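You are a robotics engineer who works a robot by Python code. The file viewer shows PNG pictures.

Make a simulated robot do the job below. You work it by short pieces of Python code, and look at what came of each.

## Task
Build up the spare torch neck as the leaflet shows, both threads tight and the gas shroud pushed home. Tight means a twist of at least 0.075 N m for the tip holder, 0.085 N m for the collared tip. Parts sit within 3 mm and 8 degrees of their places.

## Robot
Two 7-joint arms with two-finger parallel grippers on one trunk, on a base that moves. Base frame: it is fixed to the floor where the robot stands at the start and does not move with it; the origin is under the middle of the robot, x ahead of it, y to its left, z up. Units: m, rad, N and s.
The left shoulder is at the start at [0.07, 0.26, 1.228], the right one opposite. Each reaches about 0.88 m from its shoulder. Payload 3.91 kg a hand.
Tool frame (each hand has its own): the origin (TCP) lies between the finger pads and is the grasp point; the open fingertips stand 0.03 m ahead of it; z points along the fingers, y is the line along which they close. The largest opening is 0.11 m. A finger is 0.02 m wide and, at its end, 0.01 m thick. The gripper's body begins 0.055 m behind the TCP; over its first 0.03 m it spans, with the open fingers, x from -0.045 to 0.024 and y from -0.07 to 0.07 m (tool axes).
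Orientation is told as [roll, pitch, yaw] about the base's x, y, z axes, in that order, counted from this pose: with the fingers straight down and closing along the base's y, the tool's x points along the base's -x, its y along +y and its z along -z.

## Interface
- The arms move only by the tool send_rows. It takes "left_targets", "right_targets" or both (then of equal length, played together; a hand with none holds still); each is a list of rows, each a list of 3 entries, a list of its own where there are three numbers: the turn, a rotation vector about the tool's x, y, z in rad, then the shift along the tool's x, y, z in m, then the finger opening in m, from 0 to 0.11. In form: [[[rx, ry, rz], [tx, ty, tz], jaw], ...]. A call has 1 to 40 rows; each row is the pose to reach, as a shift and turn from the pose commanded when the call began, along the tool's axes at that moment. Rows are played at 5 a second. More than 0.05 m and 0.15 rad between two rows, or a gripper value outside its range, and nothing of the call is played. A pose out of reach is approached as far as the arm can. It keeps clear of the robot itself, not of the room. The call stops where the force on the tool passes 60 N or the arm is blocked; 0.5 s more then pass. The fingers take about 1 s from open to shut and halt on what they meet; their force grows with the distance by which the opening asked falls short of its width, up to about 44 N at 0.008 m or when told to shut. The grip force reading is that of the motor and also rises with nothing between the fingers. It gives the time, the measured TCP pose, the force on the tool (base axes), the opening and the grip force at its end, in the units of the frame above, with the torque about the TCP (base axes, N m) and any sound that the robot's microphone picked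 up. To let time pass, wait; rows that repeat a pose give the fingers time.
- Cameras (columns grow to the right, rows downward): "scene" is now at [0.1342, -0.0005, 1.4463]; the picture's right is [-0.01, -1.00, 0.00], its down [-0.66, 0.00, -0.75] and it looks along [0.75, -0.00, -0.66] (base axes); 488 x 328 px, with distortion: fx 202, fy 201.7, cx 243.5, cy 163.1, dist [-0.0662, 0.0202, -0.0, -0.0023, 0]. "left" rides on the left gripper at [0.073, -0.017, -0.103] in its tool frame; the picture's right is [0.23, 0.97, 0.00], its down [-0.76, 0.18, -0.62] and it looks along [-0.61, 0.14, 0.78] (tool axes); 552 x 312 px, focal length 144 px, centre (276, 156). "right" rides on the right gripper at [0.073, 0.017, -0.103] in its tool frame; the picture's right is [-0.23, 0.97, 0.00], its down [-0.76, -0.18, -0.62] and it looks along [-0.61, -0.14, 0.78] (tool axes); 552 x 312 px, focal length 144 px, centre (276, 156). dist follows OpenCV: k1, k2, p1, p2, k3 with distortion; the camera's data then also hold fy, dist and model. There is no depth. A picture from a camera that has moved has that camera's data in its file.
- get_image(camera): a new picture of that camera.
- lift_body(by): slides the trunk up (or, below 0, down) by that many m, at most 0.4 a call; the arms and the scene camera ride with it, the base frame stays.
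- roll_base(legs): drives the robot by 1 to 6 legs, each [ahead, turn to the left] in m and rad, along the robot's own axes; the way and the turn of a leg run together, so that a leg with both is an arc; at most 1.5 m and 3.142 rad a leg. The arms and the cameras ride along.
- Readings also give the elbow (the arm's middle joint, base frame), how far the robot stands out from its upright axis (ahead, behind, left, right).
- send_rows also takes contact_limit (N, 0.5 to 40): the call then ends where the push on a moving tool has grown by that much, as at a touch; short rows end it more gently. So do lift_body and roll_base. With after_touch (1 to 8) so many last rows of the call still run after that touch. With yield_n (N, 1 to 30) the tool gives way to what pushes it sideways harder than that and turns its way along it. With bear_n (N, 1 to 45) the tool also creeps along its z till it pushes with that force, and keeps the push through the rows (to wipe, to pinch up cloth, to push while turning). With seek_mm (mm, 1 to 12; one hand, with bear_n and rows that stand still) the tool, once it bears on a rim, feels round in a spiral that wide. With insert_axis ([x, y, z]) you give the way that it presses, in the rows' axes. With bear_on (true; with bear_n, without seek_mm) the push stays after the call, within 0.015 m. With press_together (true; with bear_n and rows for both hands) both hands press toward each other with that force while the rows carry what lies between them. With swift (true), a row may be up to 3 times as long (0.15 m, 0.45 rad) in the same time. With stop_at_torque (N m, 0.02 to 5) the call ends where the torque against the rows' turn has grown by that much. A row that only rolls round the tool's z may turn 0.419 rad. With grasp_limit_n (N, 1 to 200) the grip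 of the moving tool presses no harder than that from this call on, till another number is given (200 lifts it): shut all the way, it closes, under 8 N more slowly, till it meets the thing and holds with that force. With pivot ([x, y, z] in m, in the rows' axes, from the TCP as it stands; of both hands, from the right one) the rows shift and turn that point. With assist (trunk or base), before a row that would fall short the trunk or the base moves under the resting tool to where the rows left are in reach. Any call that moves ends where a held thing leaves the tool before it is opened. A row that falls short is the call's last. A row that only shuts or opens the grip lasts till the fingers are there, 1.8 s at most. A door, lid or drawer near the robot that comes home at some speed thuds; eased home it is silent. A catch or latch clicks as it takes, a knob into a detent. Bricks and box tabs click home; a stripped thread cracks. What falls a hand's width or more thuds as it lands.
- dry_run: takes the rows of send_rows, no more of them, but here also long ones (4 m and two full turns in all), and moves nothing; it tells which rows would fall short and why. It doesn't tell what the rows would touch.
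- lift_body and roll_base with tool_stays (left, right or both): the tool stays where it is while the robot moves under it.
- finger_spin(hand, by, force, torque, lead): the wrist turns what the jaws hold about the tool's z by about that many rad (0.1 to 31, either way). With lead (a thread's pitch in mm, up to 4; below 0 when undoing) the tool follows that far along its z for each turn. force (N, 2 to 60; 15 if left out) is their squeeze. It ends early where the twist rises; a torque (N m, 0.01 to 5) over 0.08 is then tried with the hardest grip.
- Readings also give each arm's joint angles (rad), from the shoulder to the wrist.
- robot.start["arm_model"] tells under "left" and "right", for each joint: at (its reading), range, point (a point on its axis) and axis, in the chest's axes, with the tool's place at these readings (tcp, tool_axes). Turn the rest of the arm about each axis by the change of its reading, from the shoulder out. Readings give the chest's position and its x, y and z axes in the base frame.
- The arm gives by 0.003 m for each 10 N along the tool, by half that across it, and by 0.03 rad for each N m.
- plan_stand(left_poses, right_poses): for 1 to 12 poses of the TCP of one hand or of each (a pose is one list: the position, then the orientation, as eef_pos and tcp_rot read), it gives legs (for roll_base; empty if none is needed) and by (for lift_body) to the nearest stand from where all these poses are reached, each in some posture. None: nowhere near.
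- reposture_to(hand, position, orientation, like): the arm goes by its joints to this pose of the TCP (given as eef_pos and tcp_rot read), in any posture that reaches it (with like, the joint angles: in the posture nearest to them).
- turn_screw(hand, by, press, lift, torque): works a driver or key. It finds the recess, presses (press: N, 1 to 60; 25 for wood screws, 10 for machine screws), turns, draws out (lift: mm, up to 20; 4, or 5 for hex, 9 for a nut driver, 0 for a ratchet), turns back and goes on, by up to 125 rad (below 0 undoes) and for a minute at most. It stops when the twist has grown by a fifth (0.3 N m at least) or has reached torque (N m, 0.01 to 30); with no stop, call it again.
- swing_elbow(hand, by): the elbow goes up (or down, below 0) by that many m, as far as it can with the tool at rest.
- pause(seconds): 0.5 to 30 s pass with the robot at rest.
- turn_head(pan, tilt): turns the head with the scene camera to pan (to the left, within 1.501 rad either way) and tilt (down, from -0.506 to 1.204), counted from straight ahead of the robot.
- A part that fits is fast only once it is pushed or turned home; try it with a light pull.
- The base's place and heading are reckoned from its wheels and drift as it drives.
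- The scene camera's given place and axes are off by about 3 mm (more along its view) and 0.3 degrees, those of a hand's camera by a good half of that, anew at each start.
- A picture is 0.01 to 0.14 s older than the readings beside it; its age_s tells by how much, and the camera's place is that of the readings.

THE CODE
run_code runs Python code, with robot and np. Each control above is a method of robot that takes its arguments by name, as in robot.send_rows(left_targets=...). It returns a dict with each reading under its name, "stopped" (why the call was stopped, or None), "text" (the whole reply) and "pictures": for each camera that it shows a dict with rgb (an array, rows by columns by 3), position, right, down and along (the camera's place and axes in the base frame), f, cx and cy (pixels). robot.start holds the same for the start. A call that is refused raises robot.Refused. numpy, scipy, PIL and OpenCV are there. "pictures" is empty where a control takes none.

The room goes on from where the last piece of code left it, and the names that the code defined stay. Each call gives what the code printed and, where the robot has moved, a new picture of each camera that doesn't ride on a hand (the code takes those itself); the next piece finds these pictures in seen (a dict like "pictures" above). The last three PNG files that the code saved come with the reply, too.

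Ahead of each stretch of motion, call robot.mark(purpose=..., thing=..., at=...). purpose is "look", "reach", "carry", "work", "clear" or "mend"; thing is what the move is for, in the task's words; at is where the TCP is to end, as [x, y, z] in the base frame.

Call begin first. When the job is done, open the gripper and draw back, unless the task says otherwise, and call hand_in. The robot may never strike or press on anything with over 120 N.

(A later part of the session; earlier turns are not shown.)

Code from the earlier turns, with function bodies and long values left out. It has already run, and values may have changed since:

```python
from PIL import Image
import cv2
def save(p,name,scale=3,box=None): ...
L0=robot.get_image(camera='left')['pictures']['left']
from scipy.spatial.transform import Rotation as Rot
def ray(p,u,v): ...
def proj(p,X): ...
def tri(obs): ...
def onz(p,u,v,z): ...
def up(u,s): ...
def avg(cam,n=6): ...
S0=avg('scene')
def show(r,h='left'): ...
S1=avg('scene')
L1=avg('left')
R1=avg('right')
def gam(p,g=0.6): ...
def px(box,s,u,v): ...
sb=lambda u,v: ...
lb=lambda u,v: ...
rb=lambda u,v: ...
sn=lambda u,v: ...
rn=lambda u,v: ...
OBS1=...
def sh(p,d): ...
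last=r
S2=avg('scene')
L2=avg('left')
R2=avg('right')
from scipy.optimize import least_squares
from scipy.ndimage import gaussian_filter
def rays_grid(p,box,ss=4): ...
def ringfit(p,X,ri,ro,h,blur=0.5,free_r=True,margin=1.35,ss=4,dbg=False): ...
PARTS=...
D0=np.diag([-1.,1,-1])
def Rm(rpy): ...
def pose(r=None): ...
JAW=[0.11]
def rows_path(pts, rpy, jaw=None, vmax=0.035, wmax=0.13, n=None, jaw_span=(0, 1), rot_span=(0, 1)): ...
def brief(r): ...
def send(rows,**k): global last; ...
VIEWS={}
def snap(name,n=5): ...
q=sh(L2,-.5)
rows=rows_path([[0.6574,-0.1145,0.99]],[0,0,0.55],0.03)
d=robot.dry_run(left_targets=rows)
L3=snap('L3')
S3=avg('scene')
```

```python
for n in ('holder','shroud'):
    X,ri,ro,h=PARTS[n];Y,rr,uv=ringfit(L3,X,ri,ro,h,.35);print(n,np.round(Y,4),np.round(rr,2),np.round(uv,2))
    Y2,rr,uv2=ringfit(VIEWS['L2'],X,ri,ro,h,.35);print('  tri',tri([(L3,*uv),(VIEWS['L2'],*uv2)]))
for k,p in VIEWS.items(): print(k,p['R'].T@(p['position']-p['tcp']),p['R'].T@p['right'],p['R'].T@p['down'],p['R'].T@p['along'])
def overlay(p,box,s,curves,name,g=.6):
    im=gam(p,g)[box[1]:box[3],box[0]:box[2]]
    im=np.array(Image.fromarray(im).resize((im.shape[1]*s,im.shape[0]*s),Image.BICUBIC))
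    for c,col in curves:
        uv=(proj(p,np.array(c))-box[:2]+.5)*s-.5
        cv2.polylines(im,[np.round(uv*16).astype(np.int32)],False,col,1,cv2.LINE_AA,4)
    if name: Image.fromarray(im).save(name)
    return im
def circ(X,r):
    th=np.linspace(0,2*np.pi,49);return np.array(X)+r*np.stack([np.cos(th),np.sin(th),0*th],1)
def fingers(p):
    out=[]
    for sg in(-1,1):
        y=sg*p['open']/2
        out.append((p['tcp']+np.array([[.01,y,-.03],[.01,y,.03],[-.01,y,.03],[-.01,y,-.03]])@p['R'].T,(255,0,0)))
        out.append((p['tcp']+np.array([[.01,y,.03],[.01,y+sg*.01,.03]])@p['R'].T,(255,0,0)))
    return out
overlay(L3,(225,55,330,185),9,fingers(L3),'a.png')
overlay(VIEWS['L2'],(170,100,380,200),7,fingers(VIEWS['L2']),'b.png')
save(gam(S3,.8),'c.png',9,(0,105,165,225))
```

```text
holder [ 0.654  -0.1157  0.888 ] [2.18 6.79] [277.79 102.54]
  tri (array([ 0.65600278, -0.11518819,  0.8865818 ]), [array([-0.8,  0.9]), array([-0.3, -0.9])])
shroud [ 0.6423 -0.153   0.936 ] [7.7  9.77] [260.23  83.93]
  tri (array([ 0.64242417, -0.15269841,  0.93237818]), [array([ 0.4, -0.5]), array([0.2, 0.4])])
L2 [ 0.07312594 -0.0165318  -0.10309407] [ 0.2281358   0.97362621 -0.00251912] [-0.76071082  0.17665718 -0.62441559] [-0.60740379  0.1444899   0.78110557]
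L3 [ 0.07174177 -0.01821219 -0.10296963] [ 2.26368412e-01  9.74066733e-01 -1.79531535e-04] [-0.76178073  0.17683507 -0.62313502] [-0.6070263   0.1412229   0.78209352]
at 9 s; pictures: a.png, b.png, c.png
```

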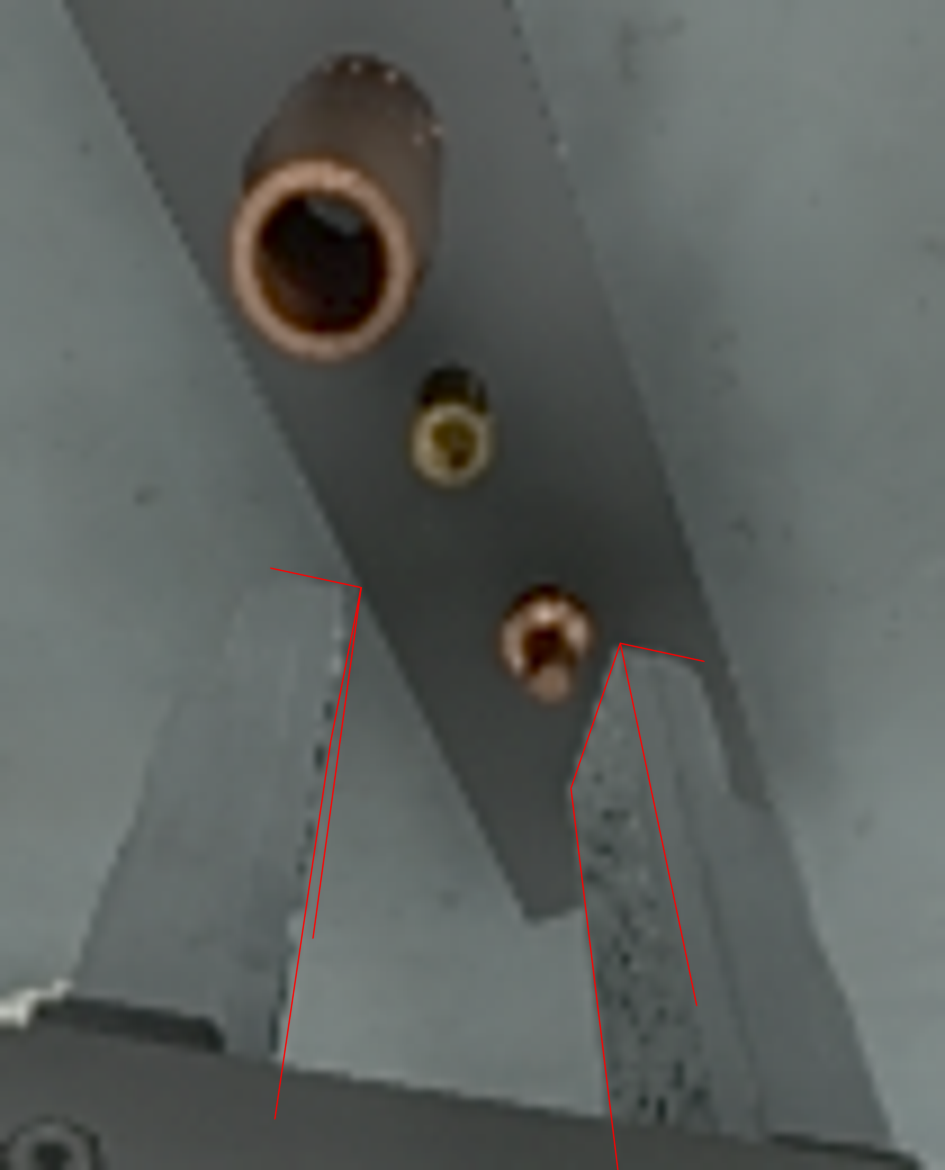

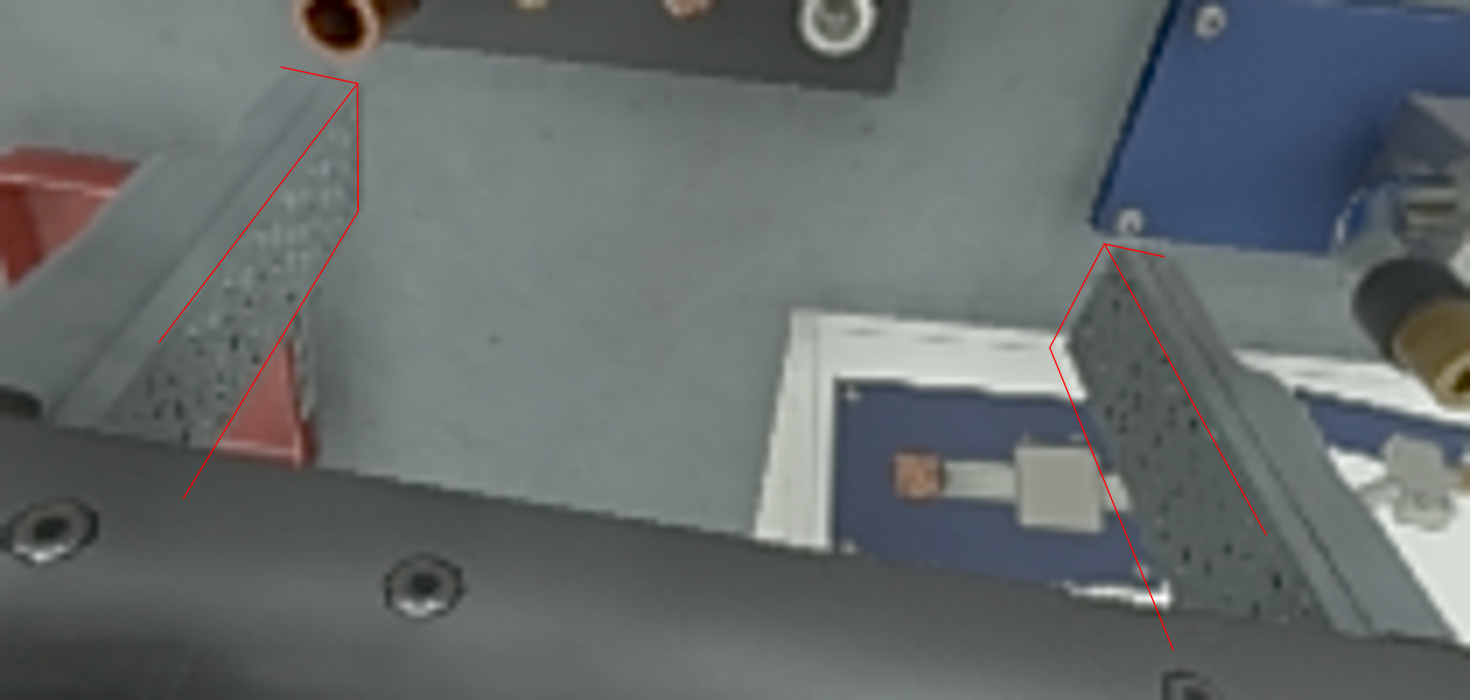

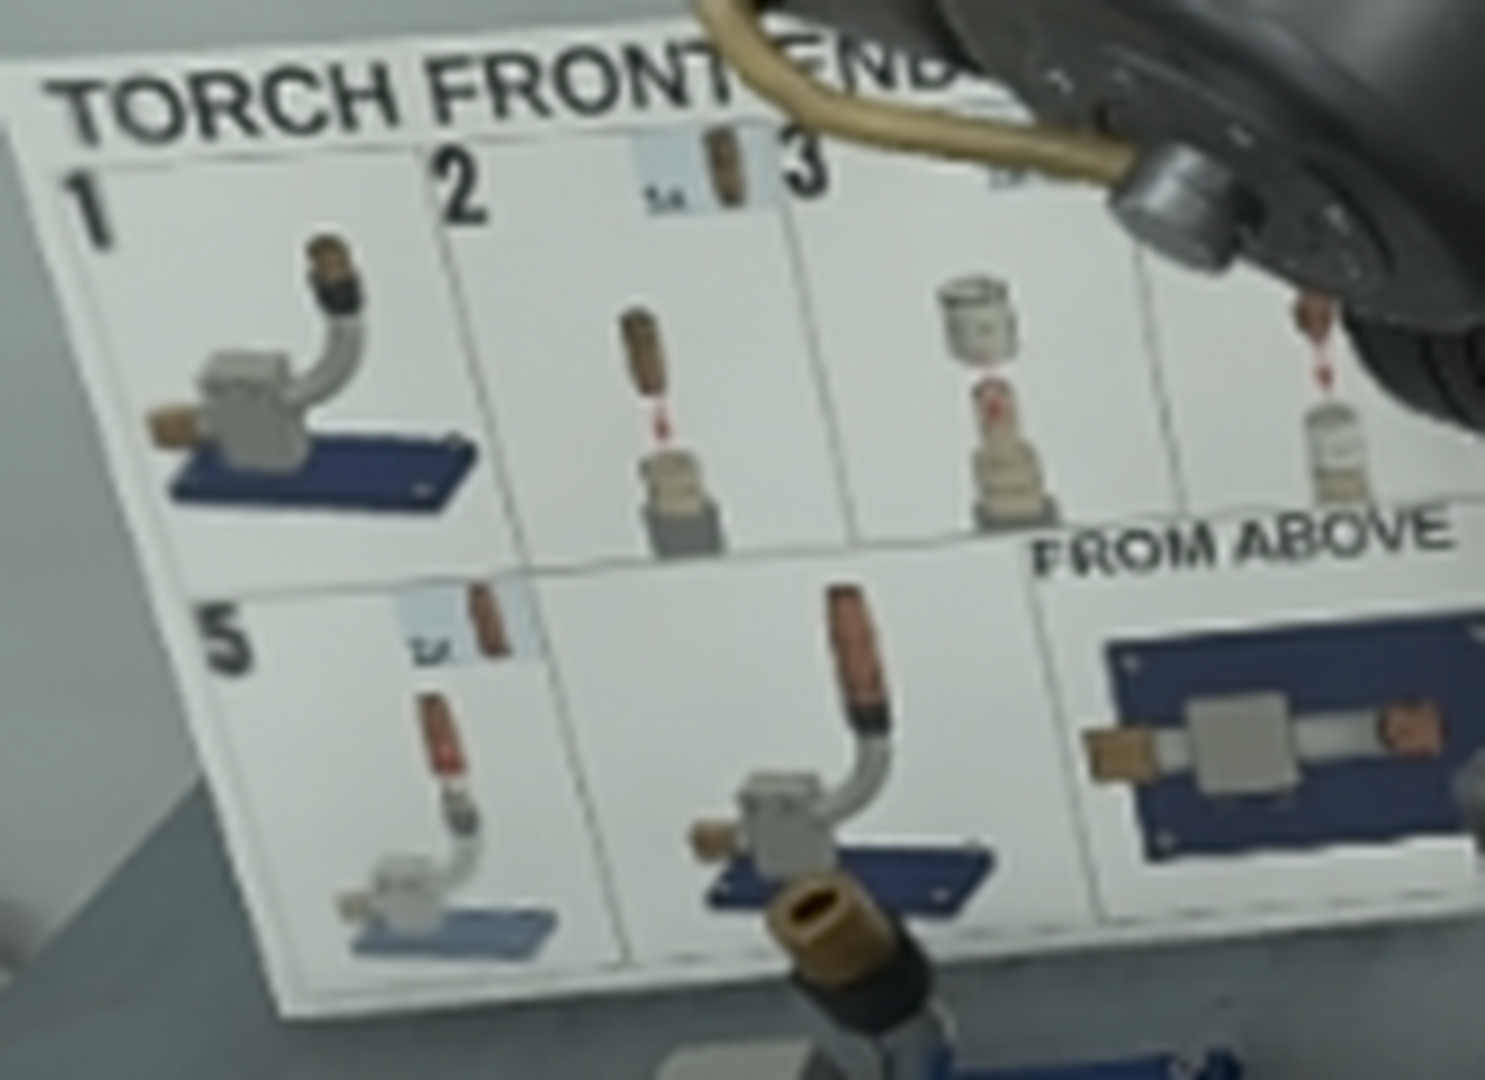

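```python
def rf(p,n,uv=None,bl=.35,z=None,**k):
    X,ri,ro,h=PARTS[n];X=np.array(X,float)
    if z is not None: X[2]=z
    if uv is not None: X=onz(p,*uv,X[2])
    return ringfit(p,X,ri,ro,h,bl,**k)
PARTS['holder']=([0.6576,-0.1138,0.888],.004,.006,.02);PARTS['white']=([0.6908,-0.0306,0.888],.0065,.010,.02)
PARTS['shroud']=([0.6413,-0.1498,0.936],.0075,.010,.06);PARTS['neck']=([0.7728,0.093,1.004],.005,.010,.025)
print(rf(L3,'holder',(274.8,103.8)))
ALL=dict(S1=S1,L1=sh(L1,-.5),R1=sh(R1,-.5),S2=S2,L2=VIEWS['L2'],R2=sh(R2,-.5),S3=S3,L3=L3)
OB=[]
for nm,p in ALL.items():
    bl=dict(S=.5,L=.35,R=.7)[nm[0]]
    for n in PARTS:
        if (n=='neck' and nm in('R2','L1','L3')) or (n=='white' and nm=='L3'): continue
        uv=None
        if nm[1]=='1': uv=dict(OBS1[n])[nm[0]]
        if nm=='L3' and n=='holder': uv=(274.8,103.8)
        if nm in('S2','S3'): uv=dict(white=(170.9,237.4),holder=(207.5,233.2),shroud=(222.2,221.3),neck=(89.9,205.4))[n]
        OB.append((nm,n,rf(p,n,uv,bl)[2],.2))
for n in('tip','boltFR','boltFL','boltBR','rackFL','rackBL','rackFR','rackBR'):
    for c,uv in OBS1[n]: OB.append((c+'1',n,np.array(uv),.6 if 'rack' in n else .35))
l2a=lambda u,v:px((320,90),12,u,v);l2b=lambda u,v:px((205,68),12,u,v);s2c=lambda u,v:px((55,195),12,u,v)
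OB+=[('L2','boltFR',l2a(274,157),.3),('L2','boltFL',l2a(946,236),.3),('L2','boltBR',l2a(136,500),.3),('S2','boltFR',s2c(833,650),.3),('S2','boltFL',s2c(176,712),.3),('S2','boltBR',s2c(922,342),.3),
 ('L2','rackFR',l2b(50,82),.5),('L2','rackFL',l2b(1175,218),.5),('L2','rackBL',l2b(1110,548),.5),
 ('L3','rackFR',(up(821,3),up(92,3)),.5),('L3','rackBR',(up(695,3),up(162,3)),.5),('L3','rackBL',px((225,55),9,530,925),.5),('L3','tip',px((225,55),9,550,683),.3)]
ALL_off=lambda p,q:(Rot.from_rotvec(q[3:]).as_matrix())
def adj(p,q):
    A=np.stack([p['right'],p['down'],p['along']],1);U,_,Vt=np.linalg.svd(A);A=U@Vt
    o=dict(p);o['position']=p['position']+A@q[:3];B=A@Rot.from_rotvec(q[3:]).as_matrix();o['right'],o['down'],o['along']=B.T;return o
def BA(verbose=True):
    pts=sorted({o[1] for o in OB});vs=list(ALL)
    X0=np.array([tri([(ALL[o[0]],*o[2]) for o in OB if o[1]==n])[0] for n in pts])
    sm={'S':np.r_[.002,.002,.003,[.004]*3],'L':np.r_[.0012,.0012,.0018,[.0025]*3],'R':np.r_[.0012,.0012,.0018,[.0025]*3]}
    sv=np.r_[[.0006]*3,[.002]*3]
    def unpack(x):
        X=X0+x[:3*len(pts)].reshape(-1,3)*.001;y=x[3*len(pts):]
        M={c:y[6*i:6*i+6]*sm[c] for i,c in enumerate('SLR')};dr=y[18:21]*[.003,.003,.005];C={}
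        for i,v in enumerate(vs):
            c=adj(ALL[v],M[v[0]]+y[21+6*i:27+6*i]*sv)
            if v[1:]=='1':
                Rz=Rot.from_rotvec([0,0,dr[2]]).as_matrix();o=np.array([.277,0,0])
                c['position']=Rz@(c['position']-o)+o+[dr[0],dr[1],0]
                for k in('right','down','along'): c[k]=Rz@c[k]
            C[v]=c
        return dict(zip(pts,X)),M,C,y
    def f(x):
        X,M,C,y=unpack(x)
        return np.r_[np.concatenate([(proj(C[v],X[n])[0]-uv)/s for v,n,uv,s in OB]),y]
    s=least_squares(f,np.zeros(3*len(pts)+21+6*len(vs)),loss='soft_l1',f_scale=2)
    X,M,C,y=unpack(s.x);sd=np.sqrt(np.diag(np.linalg.inv(s.jac.T@s.jac)))
    if verbose:
        for i,n in enumerate(pts): print(n,np.round(X[n],4),np.round(sd[3*i:3*i+3],1))
        print({k:np.round(v*1000,1) for k,v in M.items()},'drift',y[18:21],'cost',s.cost,len(OB))
        print([(v,n,np.round(proj(C[v],X[n])[0]-uv,1).tolist()) for v,n,uv,sg in OB if np.abs(proj(C[v],X[n])[0]-uv).max()>2*sg])
        for i,v in enumerate(vs): print(v,np.round(y[21+6*i:27+6*i],1))
    return X,M,C
XB,MB,CB=BA()
```

```text
(array([ 0.65817202, -0.11732098,  0.888     ]), array([3.98605676, 5.99764314]), array([274.85547259, 103.83795586]))
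boltBR [0.7999 0.0539 0.8641] [1.7 1.4 2.7]
boltFL [0.7821 0.2025 0.8654] [1.8 2.2 2.9]
boltFR [0.7325 0.081  0.8648] [1.3 1.4 2.5]
holder [ 0.6585 -0.1154  0.8861] [0.9 0.8 1.9]
neck [0.7798 0.0965 0.9961] [1.7 1.5 2. ]
rackBL [ 0.7299 -0.0203  0.8638] [1.4 1.2 2.5]
rackBR [ 0.6566 -0.1961  0.8665] [1.6 1.2 5.1]
rackFL [0.6755 0.0025 0.8601] [1.3 1.2 2.9]
rackFR [ 0.6024 -0.1733  0.8639] [1.  1.  2.4]
shroud [ 0.6423 -0.1516  0.9342] [0.9 0.8 1.8]
tip [ 0.6762 -0.0737  0.8878] [1. 1. 2.]
white [ 0.6929 -0.032   0.8839] [1. 1. 2.]
{'S': array([ 0.1,  0.2, -1.8, -3. ,  1.7,  0.2]), 'L': array([ 0.9,  0.8, -0.3,  0.3, -0.5,  0. ]), 'R': array([-0.1,  0.4,  4.1, -2.7, -0.7, -0.3])} drift [-0.02577457  0.16338011 -0.10310439] cost 15.155386970666498 64
[]
S1 [-0.1  0.1  0.2 -0.1  0.2 -0.1]
L1 [ 0.  -0.  -0.7  0.2 -0.4  0.4]
R1 [ 0.1  0.   0.5 -0.7 -0.1 -0.4]
S2 [ 0.1  0.  -0.2 -0.3  0.1  0.3]
L2 [-0.1  0.3  0.4  0.2 -0.  -0.4]
R2 [-0.1  0.1  0.  -0.1 -0.1  0.3]
S3 [ 0.  -0.1 -0.1  0.1 -0.1 -0.1]
L3 [ 0.5  0.1  0.1 -0.3  0.2  0. ]
at 9 s; pictures: none, as the robot has not moved
```

```python
# nominal camera in the tool frame, averaged over the readings so far
rel=[]
for p,(t,R_) in ((L0,pose(robot.start)),(L1,(np.array([0.6383,0.1394,1.0846]),Rm([-0.001,0,-0.006]))),(VIEWS['L2'],(VIEWS['L2']['tcp'],VIEWS['L2']['R'])),(L3,(L3['tcp'],L3['R']))):
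    rel.append(np.r_[R_.T@(p['position']-t),R_.T@p['right'],R_.T@p['down'],R_.T@p['along']])
print(np.round(rel,4));m=np.mean(rel,0)
TC=dict(position=np.array([0.0728,-0.0171,-0.1030]),right=m[3:6],down=m[6:9],along=m[9:12],f=143.9,cx=275.5,cy=155.5);TC=adj(TC,np.zeros(6))
for z in (0.884,0.887,0.89): print(z,onz(TC,274.86,103.84,0.9905-z))
```

```text
[[ 7.120e-02 -1.580e-02 -1.021e-01  2.268e-01  9.739e-01 -1.100e-03
  -7.613e-01  1.766e-01 -6.239e-01 -6.074e-01  1.424e-01  7.815e-01]
 [ 7.220e-02 -1.670e-02 -1.023e-01  2.262e-01  9.741e-01  1.500e-03
  -7.606e-01  1.776e-01 -6.245e-01 -6.085e-01  1.400e-01  7.811e-01]
 [ 7.310e-02 -1.650e-02 -1.031e-01  2.281e-01  9.736e-01 -2.500e-03
  -7.607e-01  1.767e-01 -6.244e-01 -6.074e-01  1.445e-01  7.811e-01]
 [ 7.170e-02 -1.820e-02 -1.030e-01  2.264e-01  9.741e-01 -2.000e-04
  -7.618e-01  1.768e-01 -6.231e-01 -6.070e-01  1.412e-01  7.821e-01]]
0.884 [ 0.00292211 -0.00164572  0.1065    ]
0.887 [ 0.00392275 -0.00186702  0.1035    ]
0.89 [ 0.00492338 -0.00208832  0.1005    ]
at 9 s; pictures: none, as the robot has not moved
```

```python
def rows_rel(t,rv=(0,0,0),jaw=None,n=3):
    jaw=JAW[0] if jaw is None else jaw;out=[]
    for i in range(1,n+1):
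        s=i/n;s=0.4*s+0.6*(3*s*s-2*s**3)
        out.append([(np.array(rv)*s).tolist(),(np.array(t)*s).tolist(),float(JAW[0]+(jaw-JAW[0])*s)])
    return out
send(rows_rel([0.003,-0.0016,0.065],jaw=0.026,n=4))
L4=snap('L4');S4=avg('scene')
def tcam(p):
    q=dict(TC);q['rgb']=p['rgb'];q['tcp']=np.zeros(3);q['R']=np.eye(3);q['open']=p['open'];return q
print(L4['R'].T@(L4['position']-L4['tcp']))
overlay(tcam(L4),(205,75,335,185),9,fingers(tcam(L4)),'a.png')
save(gam(S4,.7),'s.png',10,(150,180,260,265))
```

```text
time_s: 10.0
left_eef_pos: [0.6572, -0.1168, 0.9241]
left_tcp_rot: [-0.001, -0.004, 0.546]
left_force: [1.1, -0.4, 0.1]
left_moment: [0.04, -0.01, 0.03]
left_opening: 0.027
left_finger_force: 0.1
left_joint angles: [2.021, 0.19, -1.899, 2.222, -1.121, 0.213, -1.649]
left_elbow: [0.7862, 0.0616, 1.285]
left joints allow a turn about the tool's z of: [1.222, -4.538]
chest position: [0.2769, -0.001, 1.1282]
[ 0.07141898 -0.01683559 -0.10346972]
at 10 s; pictures: scene, a.png, s.png
```

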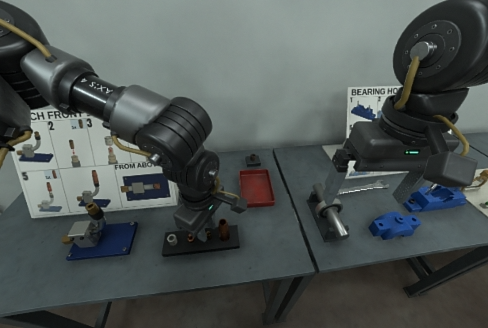

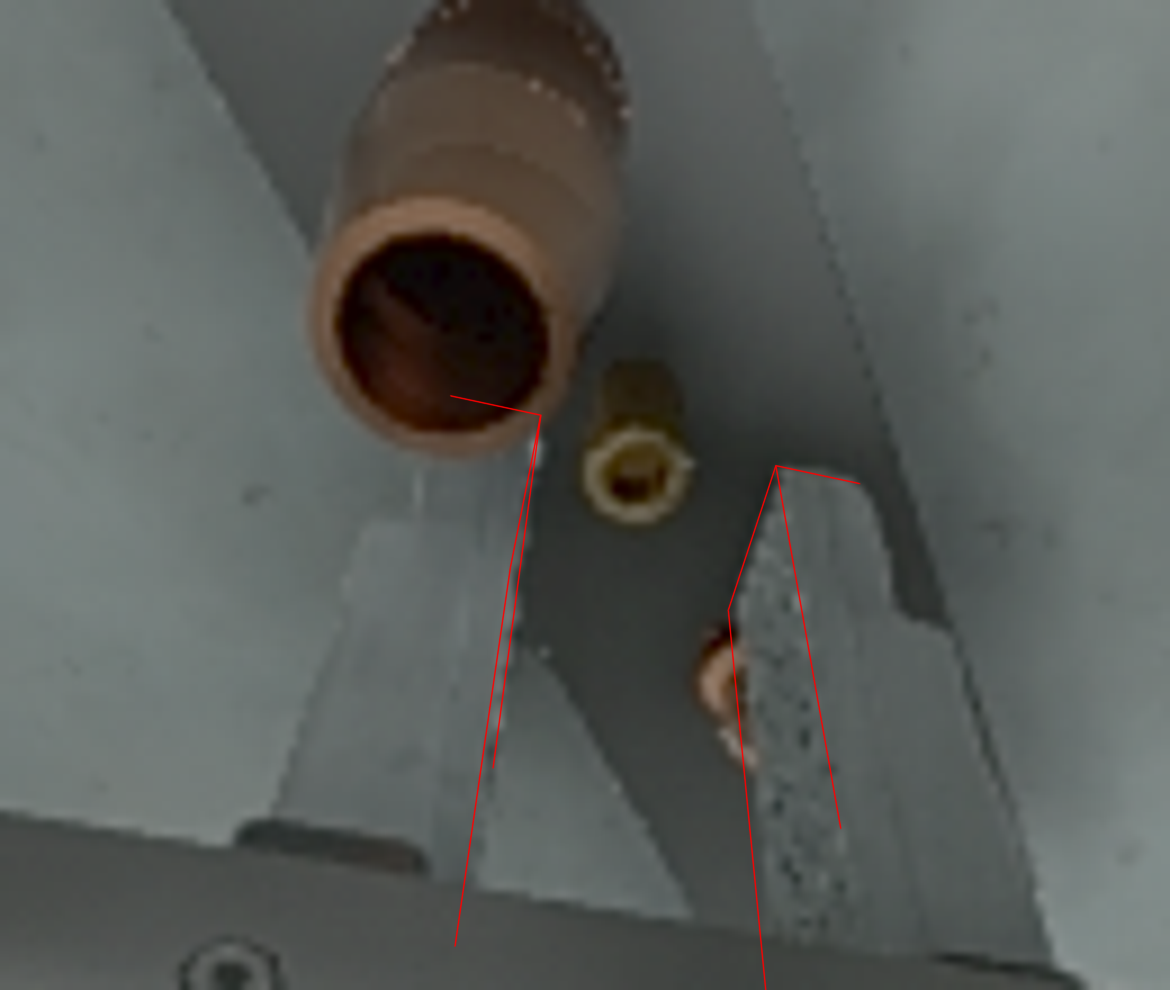

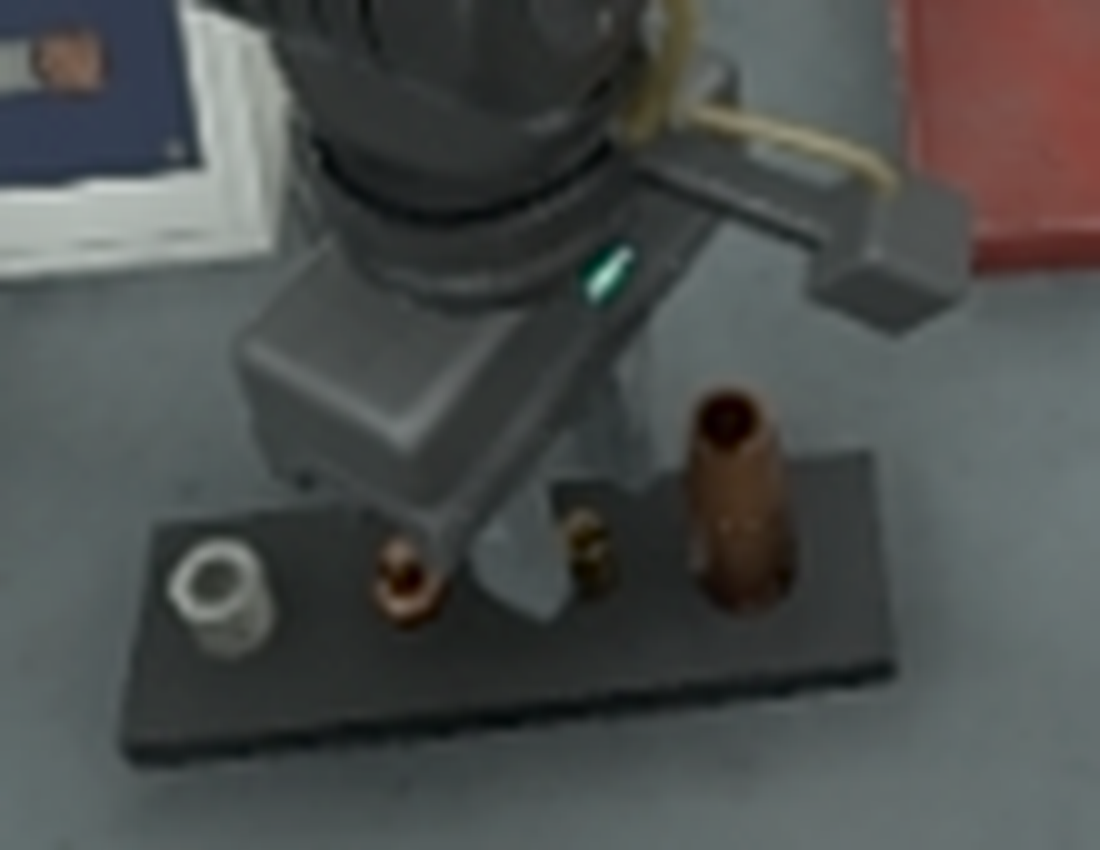

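```python
a4=lambda u,v:px((205,75),9,u,v)
ALL['L4']=L4
for n,uv in (('holder',a4(637,475)),('shroud',a4(443,330))):
    Y,rr,uv=rf(L4,n,uv);print(n,Y,rr,uv);OB.append(('L4',n,uv,.2))
    uv3=[o[2] for o in OB if o[0]=='L3' and o[1]==n][0]
    T3=dict(TC);T3['position']=TC['position']-[0.003,-0.0016,0.065]
    print('  in tool',tri([(TC,*uv),(T3,*uv3)]))
XB,MB,CB=BA()
T=tcam(L4);H=onz(TC,*OB[-2][2],0.037)
print(H)
overlay(T,(255,105,297,145),24,[(circ(H,.006),(255,0,0)),(circ(H+[0,0,.02],.006),(0,255,0))],'a.png',.45)
save(gam(L4,.6),'l.png',3)
```

```text
holder [ 0.65695255 -0.11743285  0.888     ] [4.14735196 6.09739904] [275.16772755 127.42172296]
  in tool (array([ 0.00096431, -0.0004662 ,  0.03825082]), [array([ 0.2, -0. ]), array([-0.1,  0. ])])
shroud [ 0.64082095 -0.1527777   0.936     ] [7.7269684  9.64425152] [253.71274241 112.15398466]
  in tool (array([ 0.03313425, -0.02269612, -0.00982408]), [array([0.1, 0. ]), array([-0., -0.])])
boltBR [0.7999 0.054  0.8636] [1.6 1.3 2.5]
boltFL [0.7822 0.2028 0.8649] [1.7 2.1 2.8]
boltFR [0.7324 0.0811 0.8643] [1.2 1.4 2.4]
holder [ 0.6583 -0.1155  0.8857] [0.8 0.8 1.8]
neck [0.7797 0.0966 0.9959] [1.6 1.5 2. ]
rackBL [ 0.7298 -0.0203  0.8635] [1.3 1.2 2.4]
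rackBR [ 0.6564 -0.1963  0.8662] [1.6 1.2 5.1]
rackFL [0.6753 0.0026 0.8598] [1.2 1.2 2.8]
rackFR [ 0.6021 -0.1735  0.8635] [0.9 0.9 2.3]
shroud [ 0.6421 -0.1517  0.9339] [0.8 0.7 1.7]
tip [ 0.676  -0.0737  0.8875] [0.9 0.9 1.9]
white [ 0.6928 -0.032   0.8836] [0.9 0.9 1.9]
{'S': array([ 0.2,  0.3, -2.1, -3.3,  1.8,  0.2]), 'L': array([ 0.7,  0.7, -0.4,  0.3, -0.3,  0.2]), 'R': array([-0.3,  0.3,  4. , -2.6, -1. , -0.5])} drift [-0.07403273  0.22971133 -0.10421423] cost 15.922048472282688 66
[]
S1 [-0.1  0.1  0.2 -0.1  0.2 -0.1]
L1 [ 0.1 -0.1 -0.6  0.2 -0.3  0.4]
R1 [ 0.   0.1  0.5 -0.8 -0.2 -0.4]
S2 [ 0.1  0.  -0.2 -0.3  0.1  0.3]
L2 [-0.1  0.1  0.5  0.3 -0.  -0.4]
R2 [-0.2  0.1  0.  -0.  -0.1  0.2]
S3 [ 0.  -0.1 -0.1  0.  -0.1 -0.2]
L3 [ 0.8 -0.1  0.2 -0.1  0.3  0.1]
L4 [-0.5  0.4 -0.2 -0.4 -0.  -0. ]
[ 0.00155768 -0.00078576  0.037     ]
at 10 s; pictures: a.png, l.png
```

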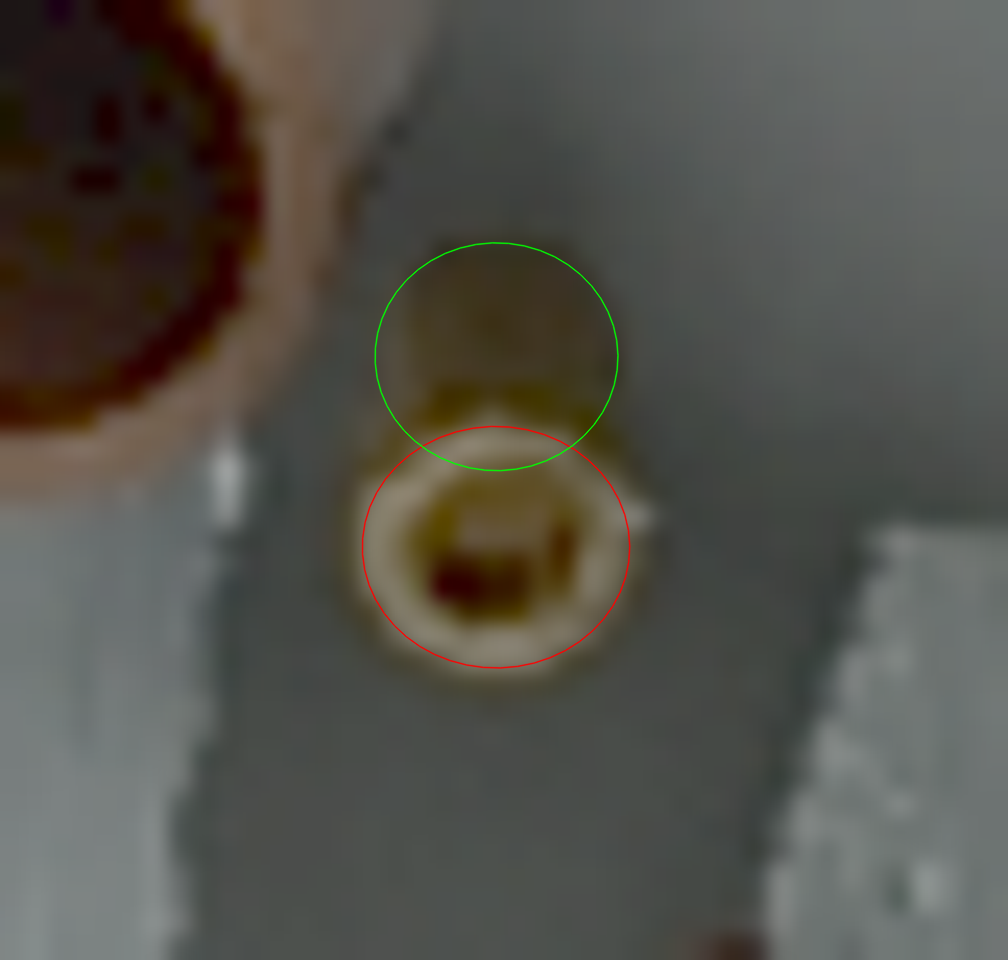

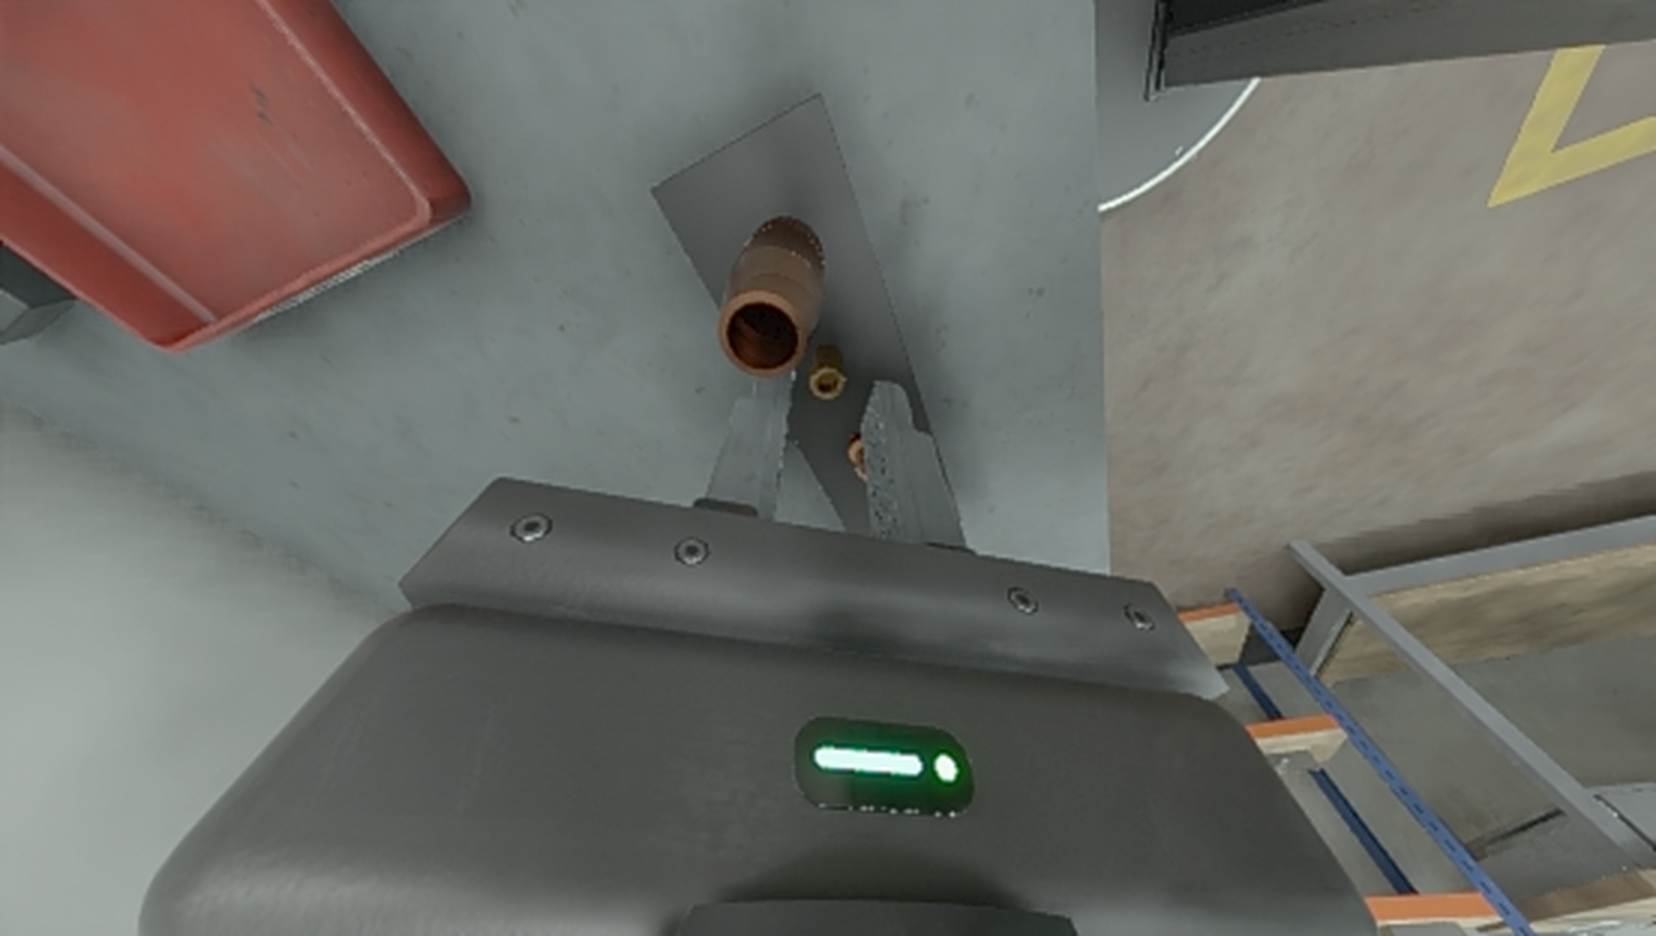

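```python
robot.mark(purpose='reach',thing='tip holder',at=[0.657,-0.117,0.903])
rows=rows_rel([0.0006,-0.0005,0.0215],n=3)
rows+=[[rows[-1][0],rows[-1][1],0.026],[rows[-1][0],rows[-1][1],0.0]]
send(rows,grasp_limit_n=30)
L5=snap('L5');T=tcam(L5)
overlay(T,(245,105,305,165),16,fingers(T)+[(circ([0,0,.0165],.006),(0,255,0))],'a.png',.5)
```

```text
time_s: 12.5
left_eef_pos: [0.6561, -0.1181, 0.9034]
left_tcp_rot: [-0.001, -0.004, 0.546]
left_force: [0.3, -0.5, 0.4]
left_mean force: [0.08, -0.05, 0.1]
left_moment: [0.0, -0.01, -0.02]
left_opening: 0.0109
left_finger_force: 26.1
left_joint angles: [1.974, 0.173, -1.922, 2.211, -1.119, 0.159, -1.649]
left_elbow: [0.7909, 0.0533, 1.2671]
left joints allow a turn about the tool's z of: [1.222, -4.538]
chest position: [0.2768, -0.0009, 1.1282]
at 13 s; pictures: scene, a.png
```

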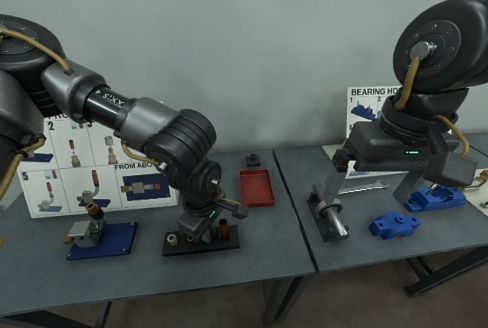

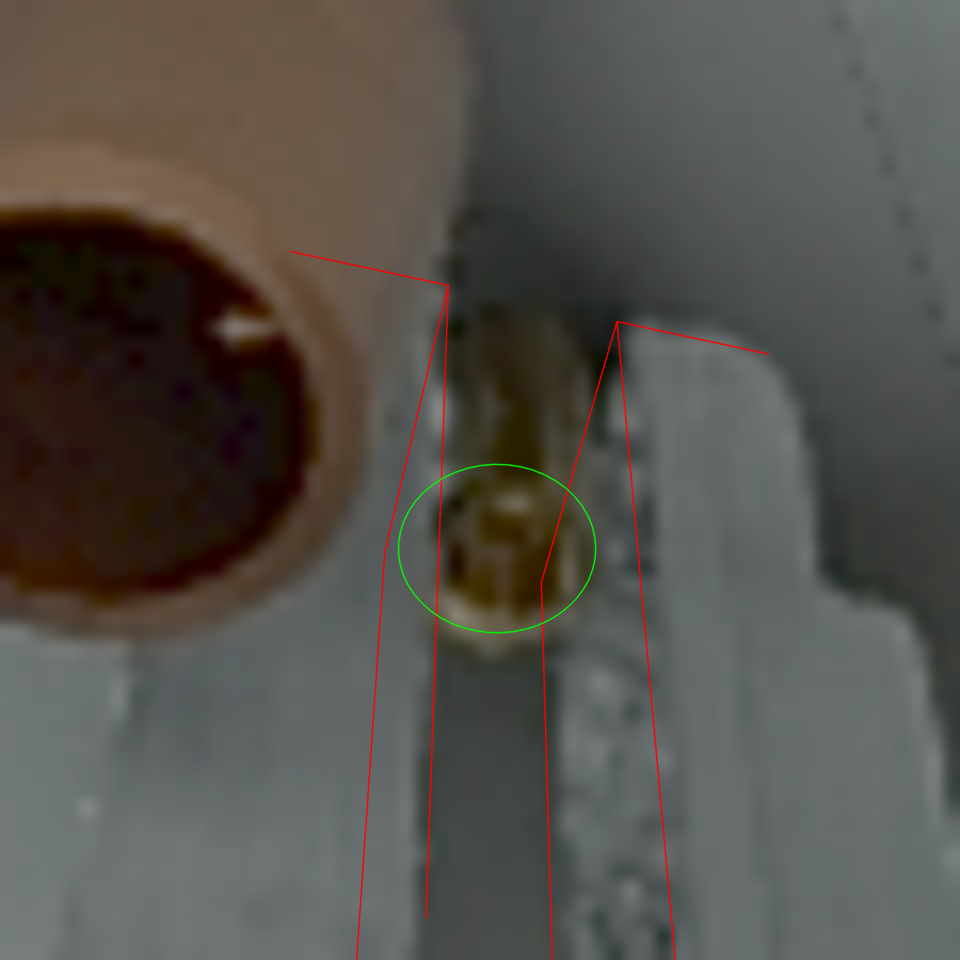

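```python
print('leaflet top right',tri([(S0,up(818,3),up(277,3)),(S1,up(858,3),up(291,3)),(S2,up(490,3),up(304,3))]))
rows=rows_path([[0.6561,-0.1181,1.0],[0.735,0.022,1.095]],[0,0,1.9],rot_span=(0.33,1))
d=robot.dry_run(left_targets=rows);print(len(rows),d['text'])
if 'every row' in d['text']:
    robot.mark(purpose='carry',thing='tip holder',at=[0.776,0.095,1.045])
    send(rows)
    L6=snap('L6');S6=avg('scene')
    save(gam(L6,.6),'l.png',3);save(gam(S6,.7),'s.png',8,(50,130,210,270))
```

```text
leaflet top right (array([ 0.97629617, -0.13223555,  1.10591193]), [array([0.8, 0.4]), array([-0.3, -0.2]), array([-1.1, -0.3])])
21 every row is in reach
time_s: 17.2
left_eef_pos: [0.7328, 0.0241, 1.0961]
left_tcp_rot: [0.001, 0.001, 1.907]
left_force: [0.0, 0.6, 0.1]
left_moment: [-0.03, -0.01, -0.01]
left_opening: 0.0109
left_finger_force: 25.8
left_joint angles: [2.534, 0.641, -1.998, 2.255, -1.232, 0.7, -0.726]
left_elbow: [0.7348, 0.272, 1.3875]
left joints allow a turn about the tool's z of: [2.269, -3.665]
chest position: [0.277, -0.0009, 1.1274]
at 17 s; pictures: scene, l.png, s.png
```

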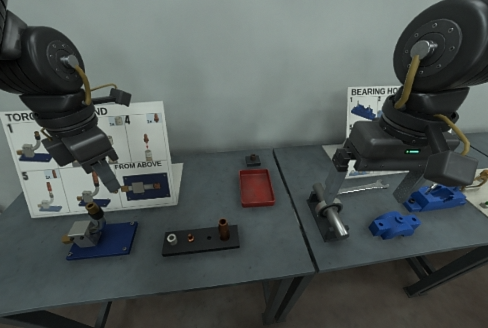

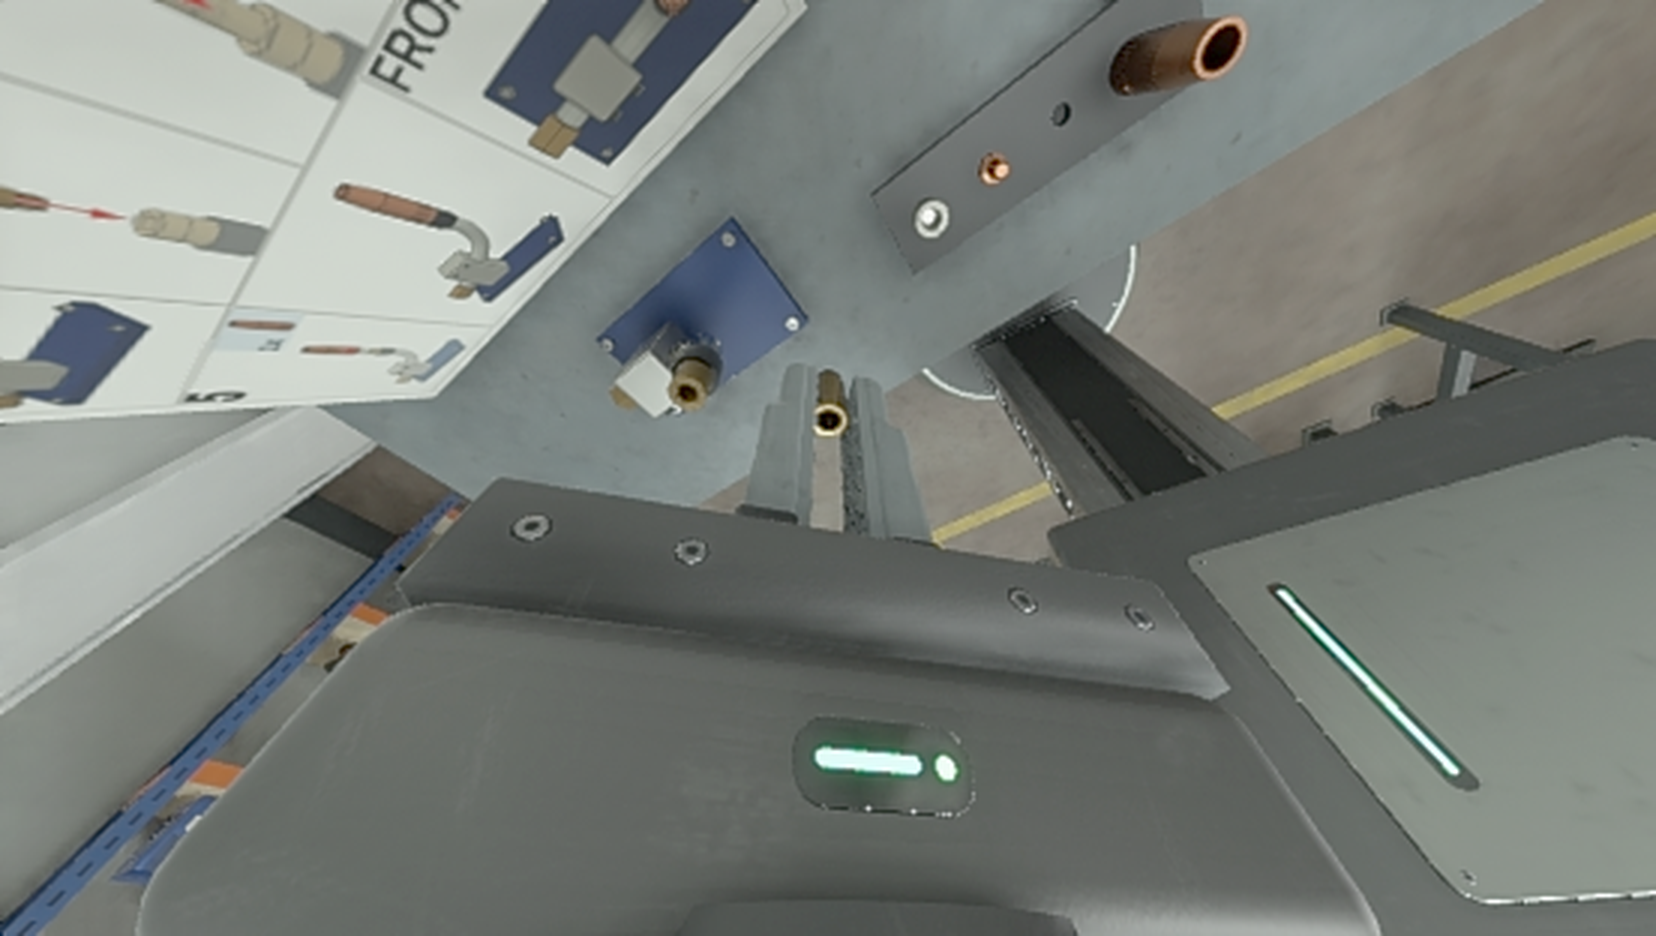

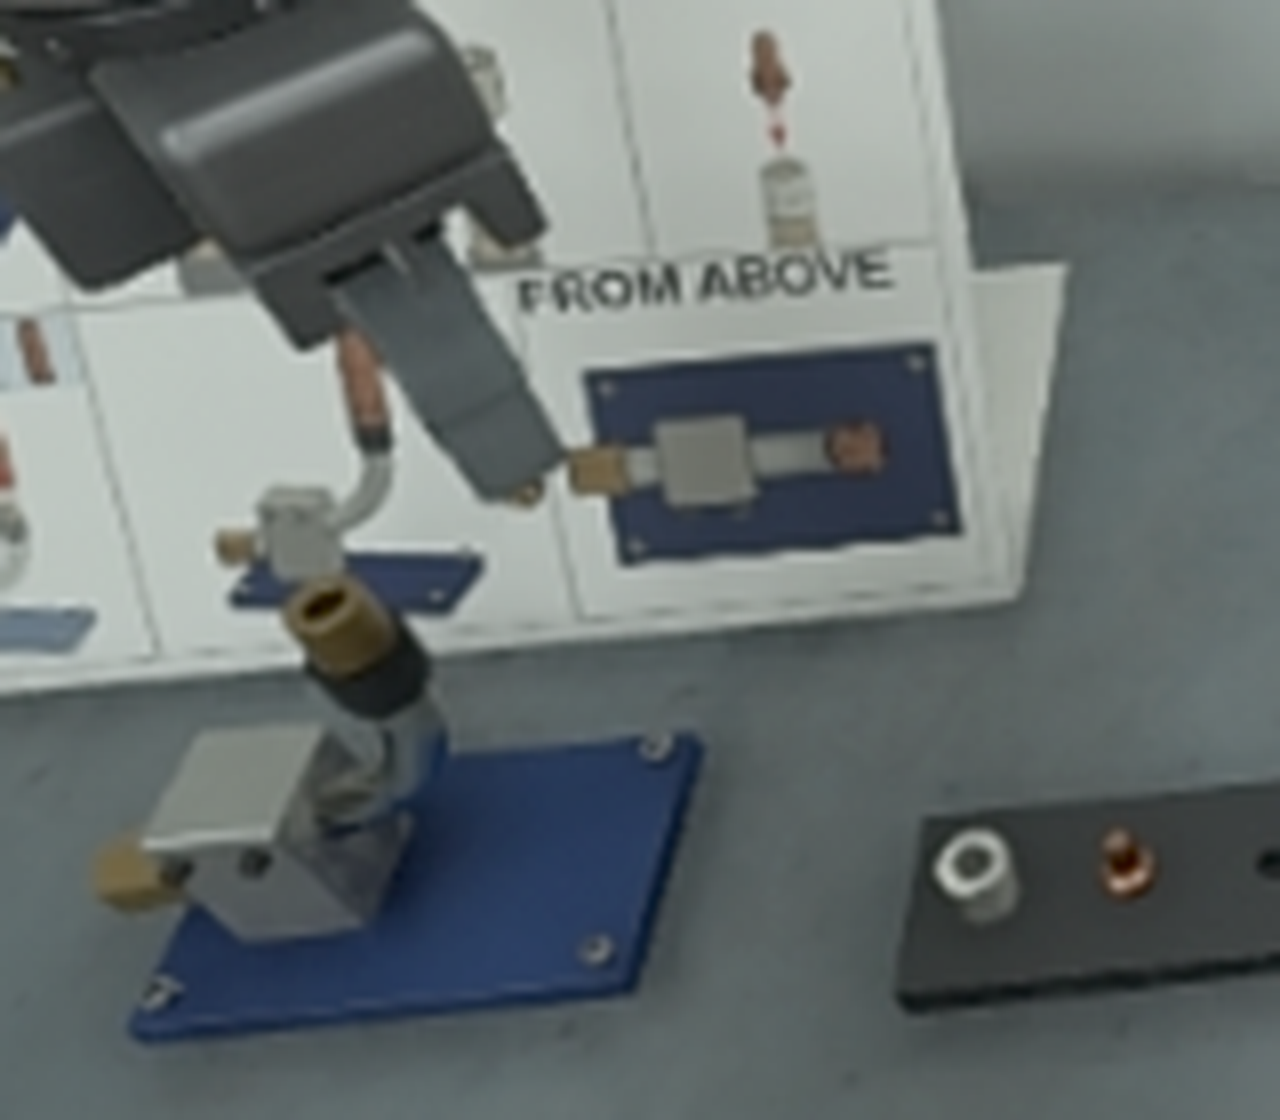

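```python
ALL['L6']=L6
u3=lambda u,v:(up(u,3),up(v,3))
for n,uv in (('neck',u3(688,394)),('shroud',u3(1219,48)),('white',u3(932,219))):
    Y,rr,uv=rf(L6,n,uv,z=XB[n][2]);print(n,Y,rr,uv);OB.append(('L6',n,uv,.2 if n!='white' else .3))
save(gam(L6,.6),'a.png',12,(192,65,295,152));save(gam(L6,.7),'b.png',10,(285,0,425,95))
save(gam(L6,.9),'c.png',8,(0,0,170,140))
```

```text
neck [0.77759433 0.09481025 0.99588128] [ 5.31139666 10.13528827] [228.49778188 130.52183939]
shroud [ 0.64149701 -0.15323853  0.93394121] [ 7.65469044 10.03342576] [406.37972427  15.78318906]
white [ 0.69193548 -0.03378734  0.88355204] [ 6.86957356 10.19461167] [310.34739687  72.81437721]
at 17 s; pictures: a.png, b.png, c.png
```

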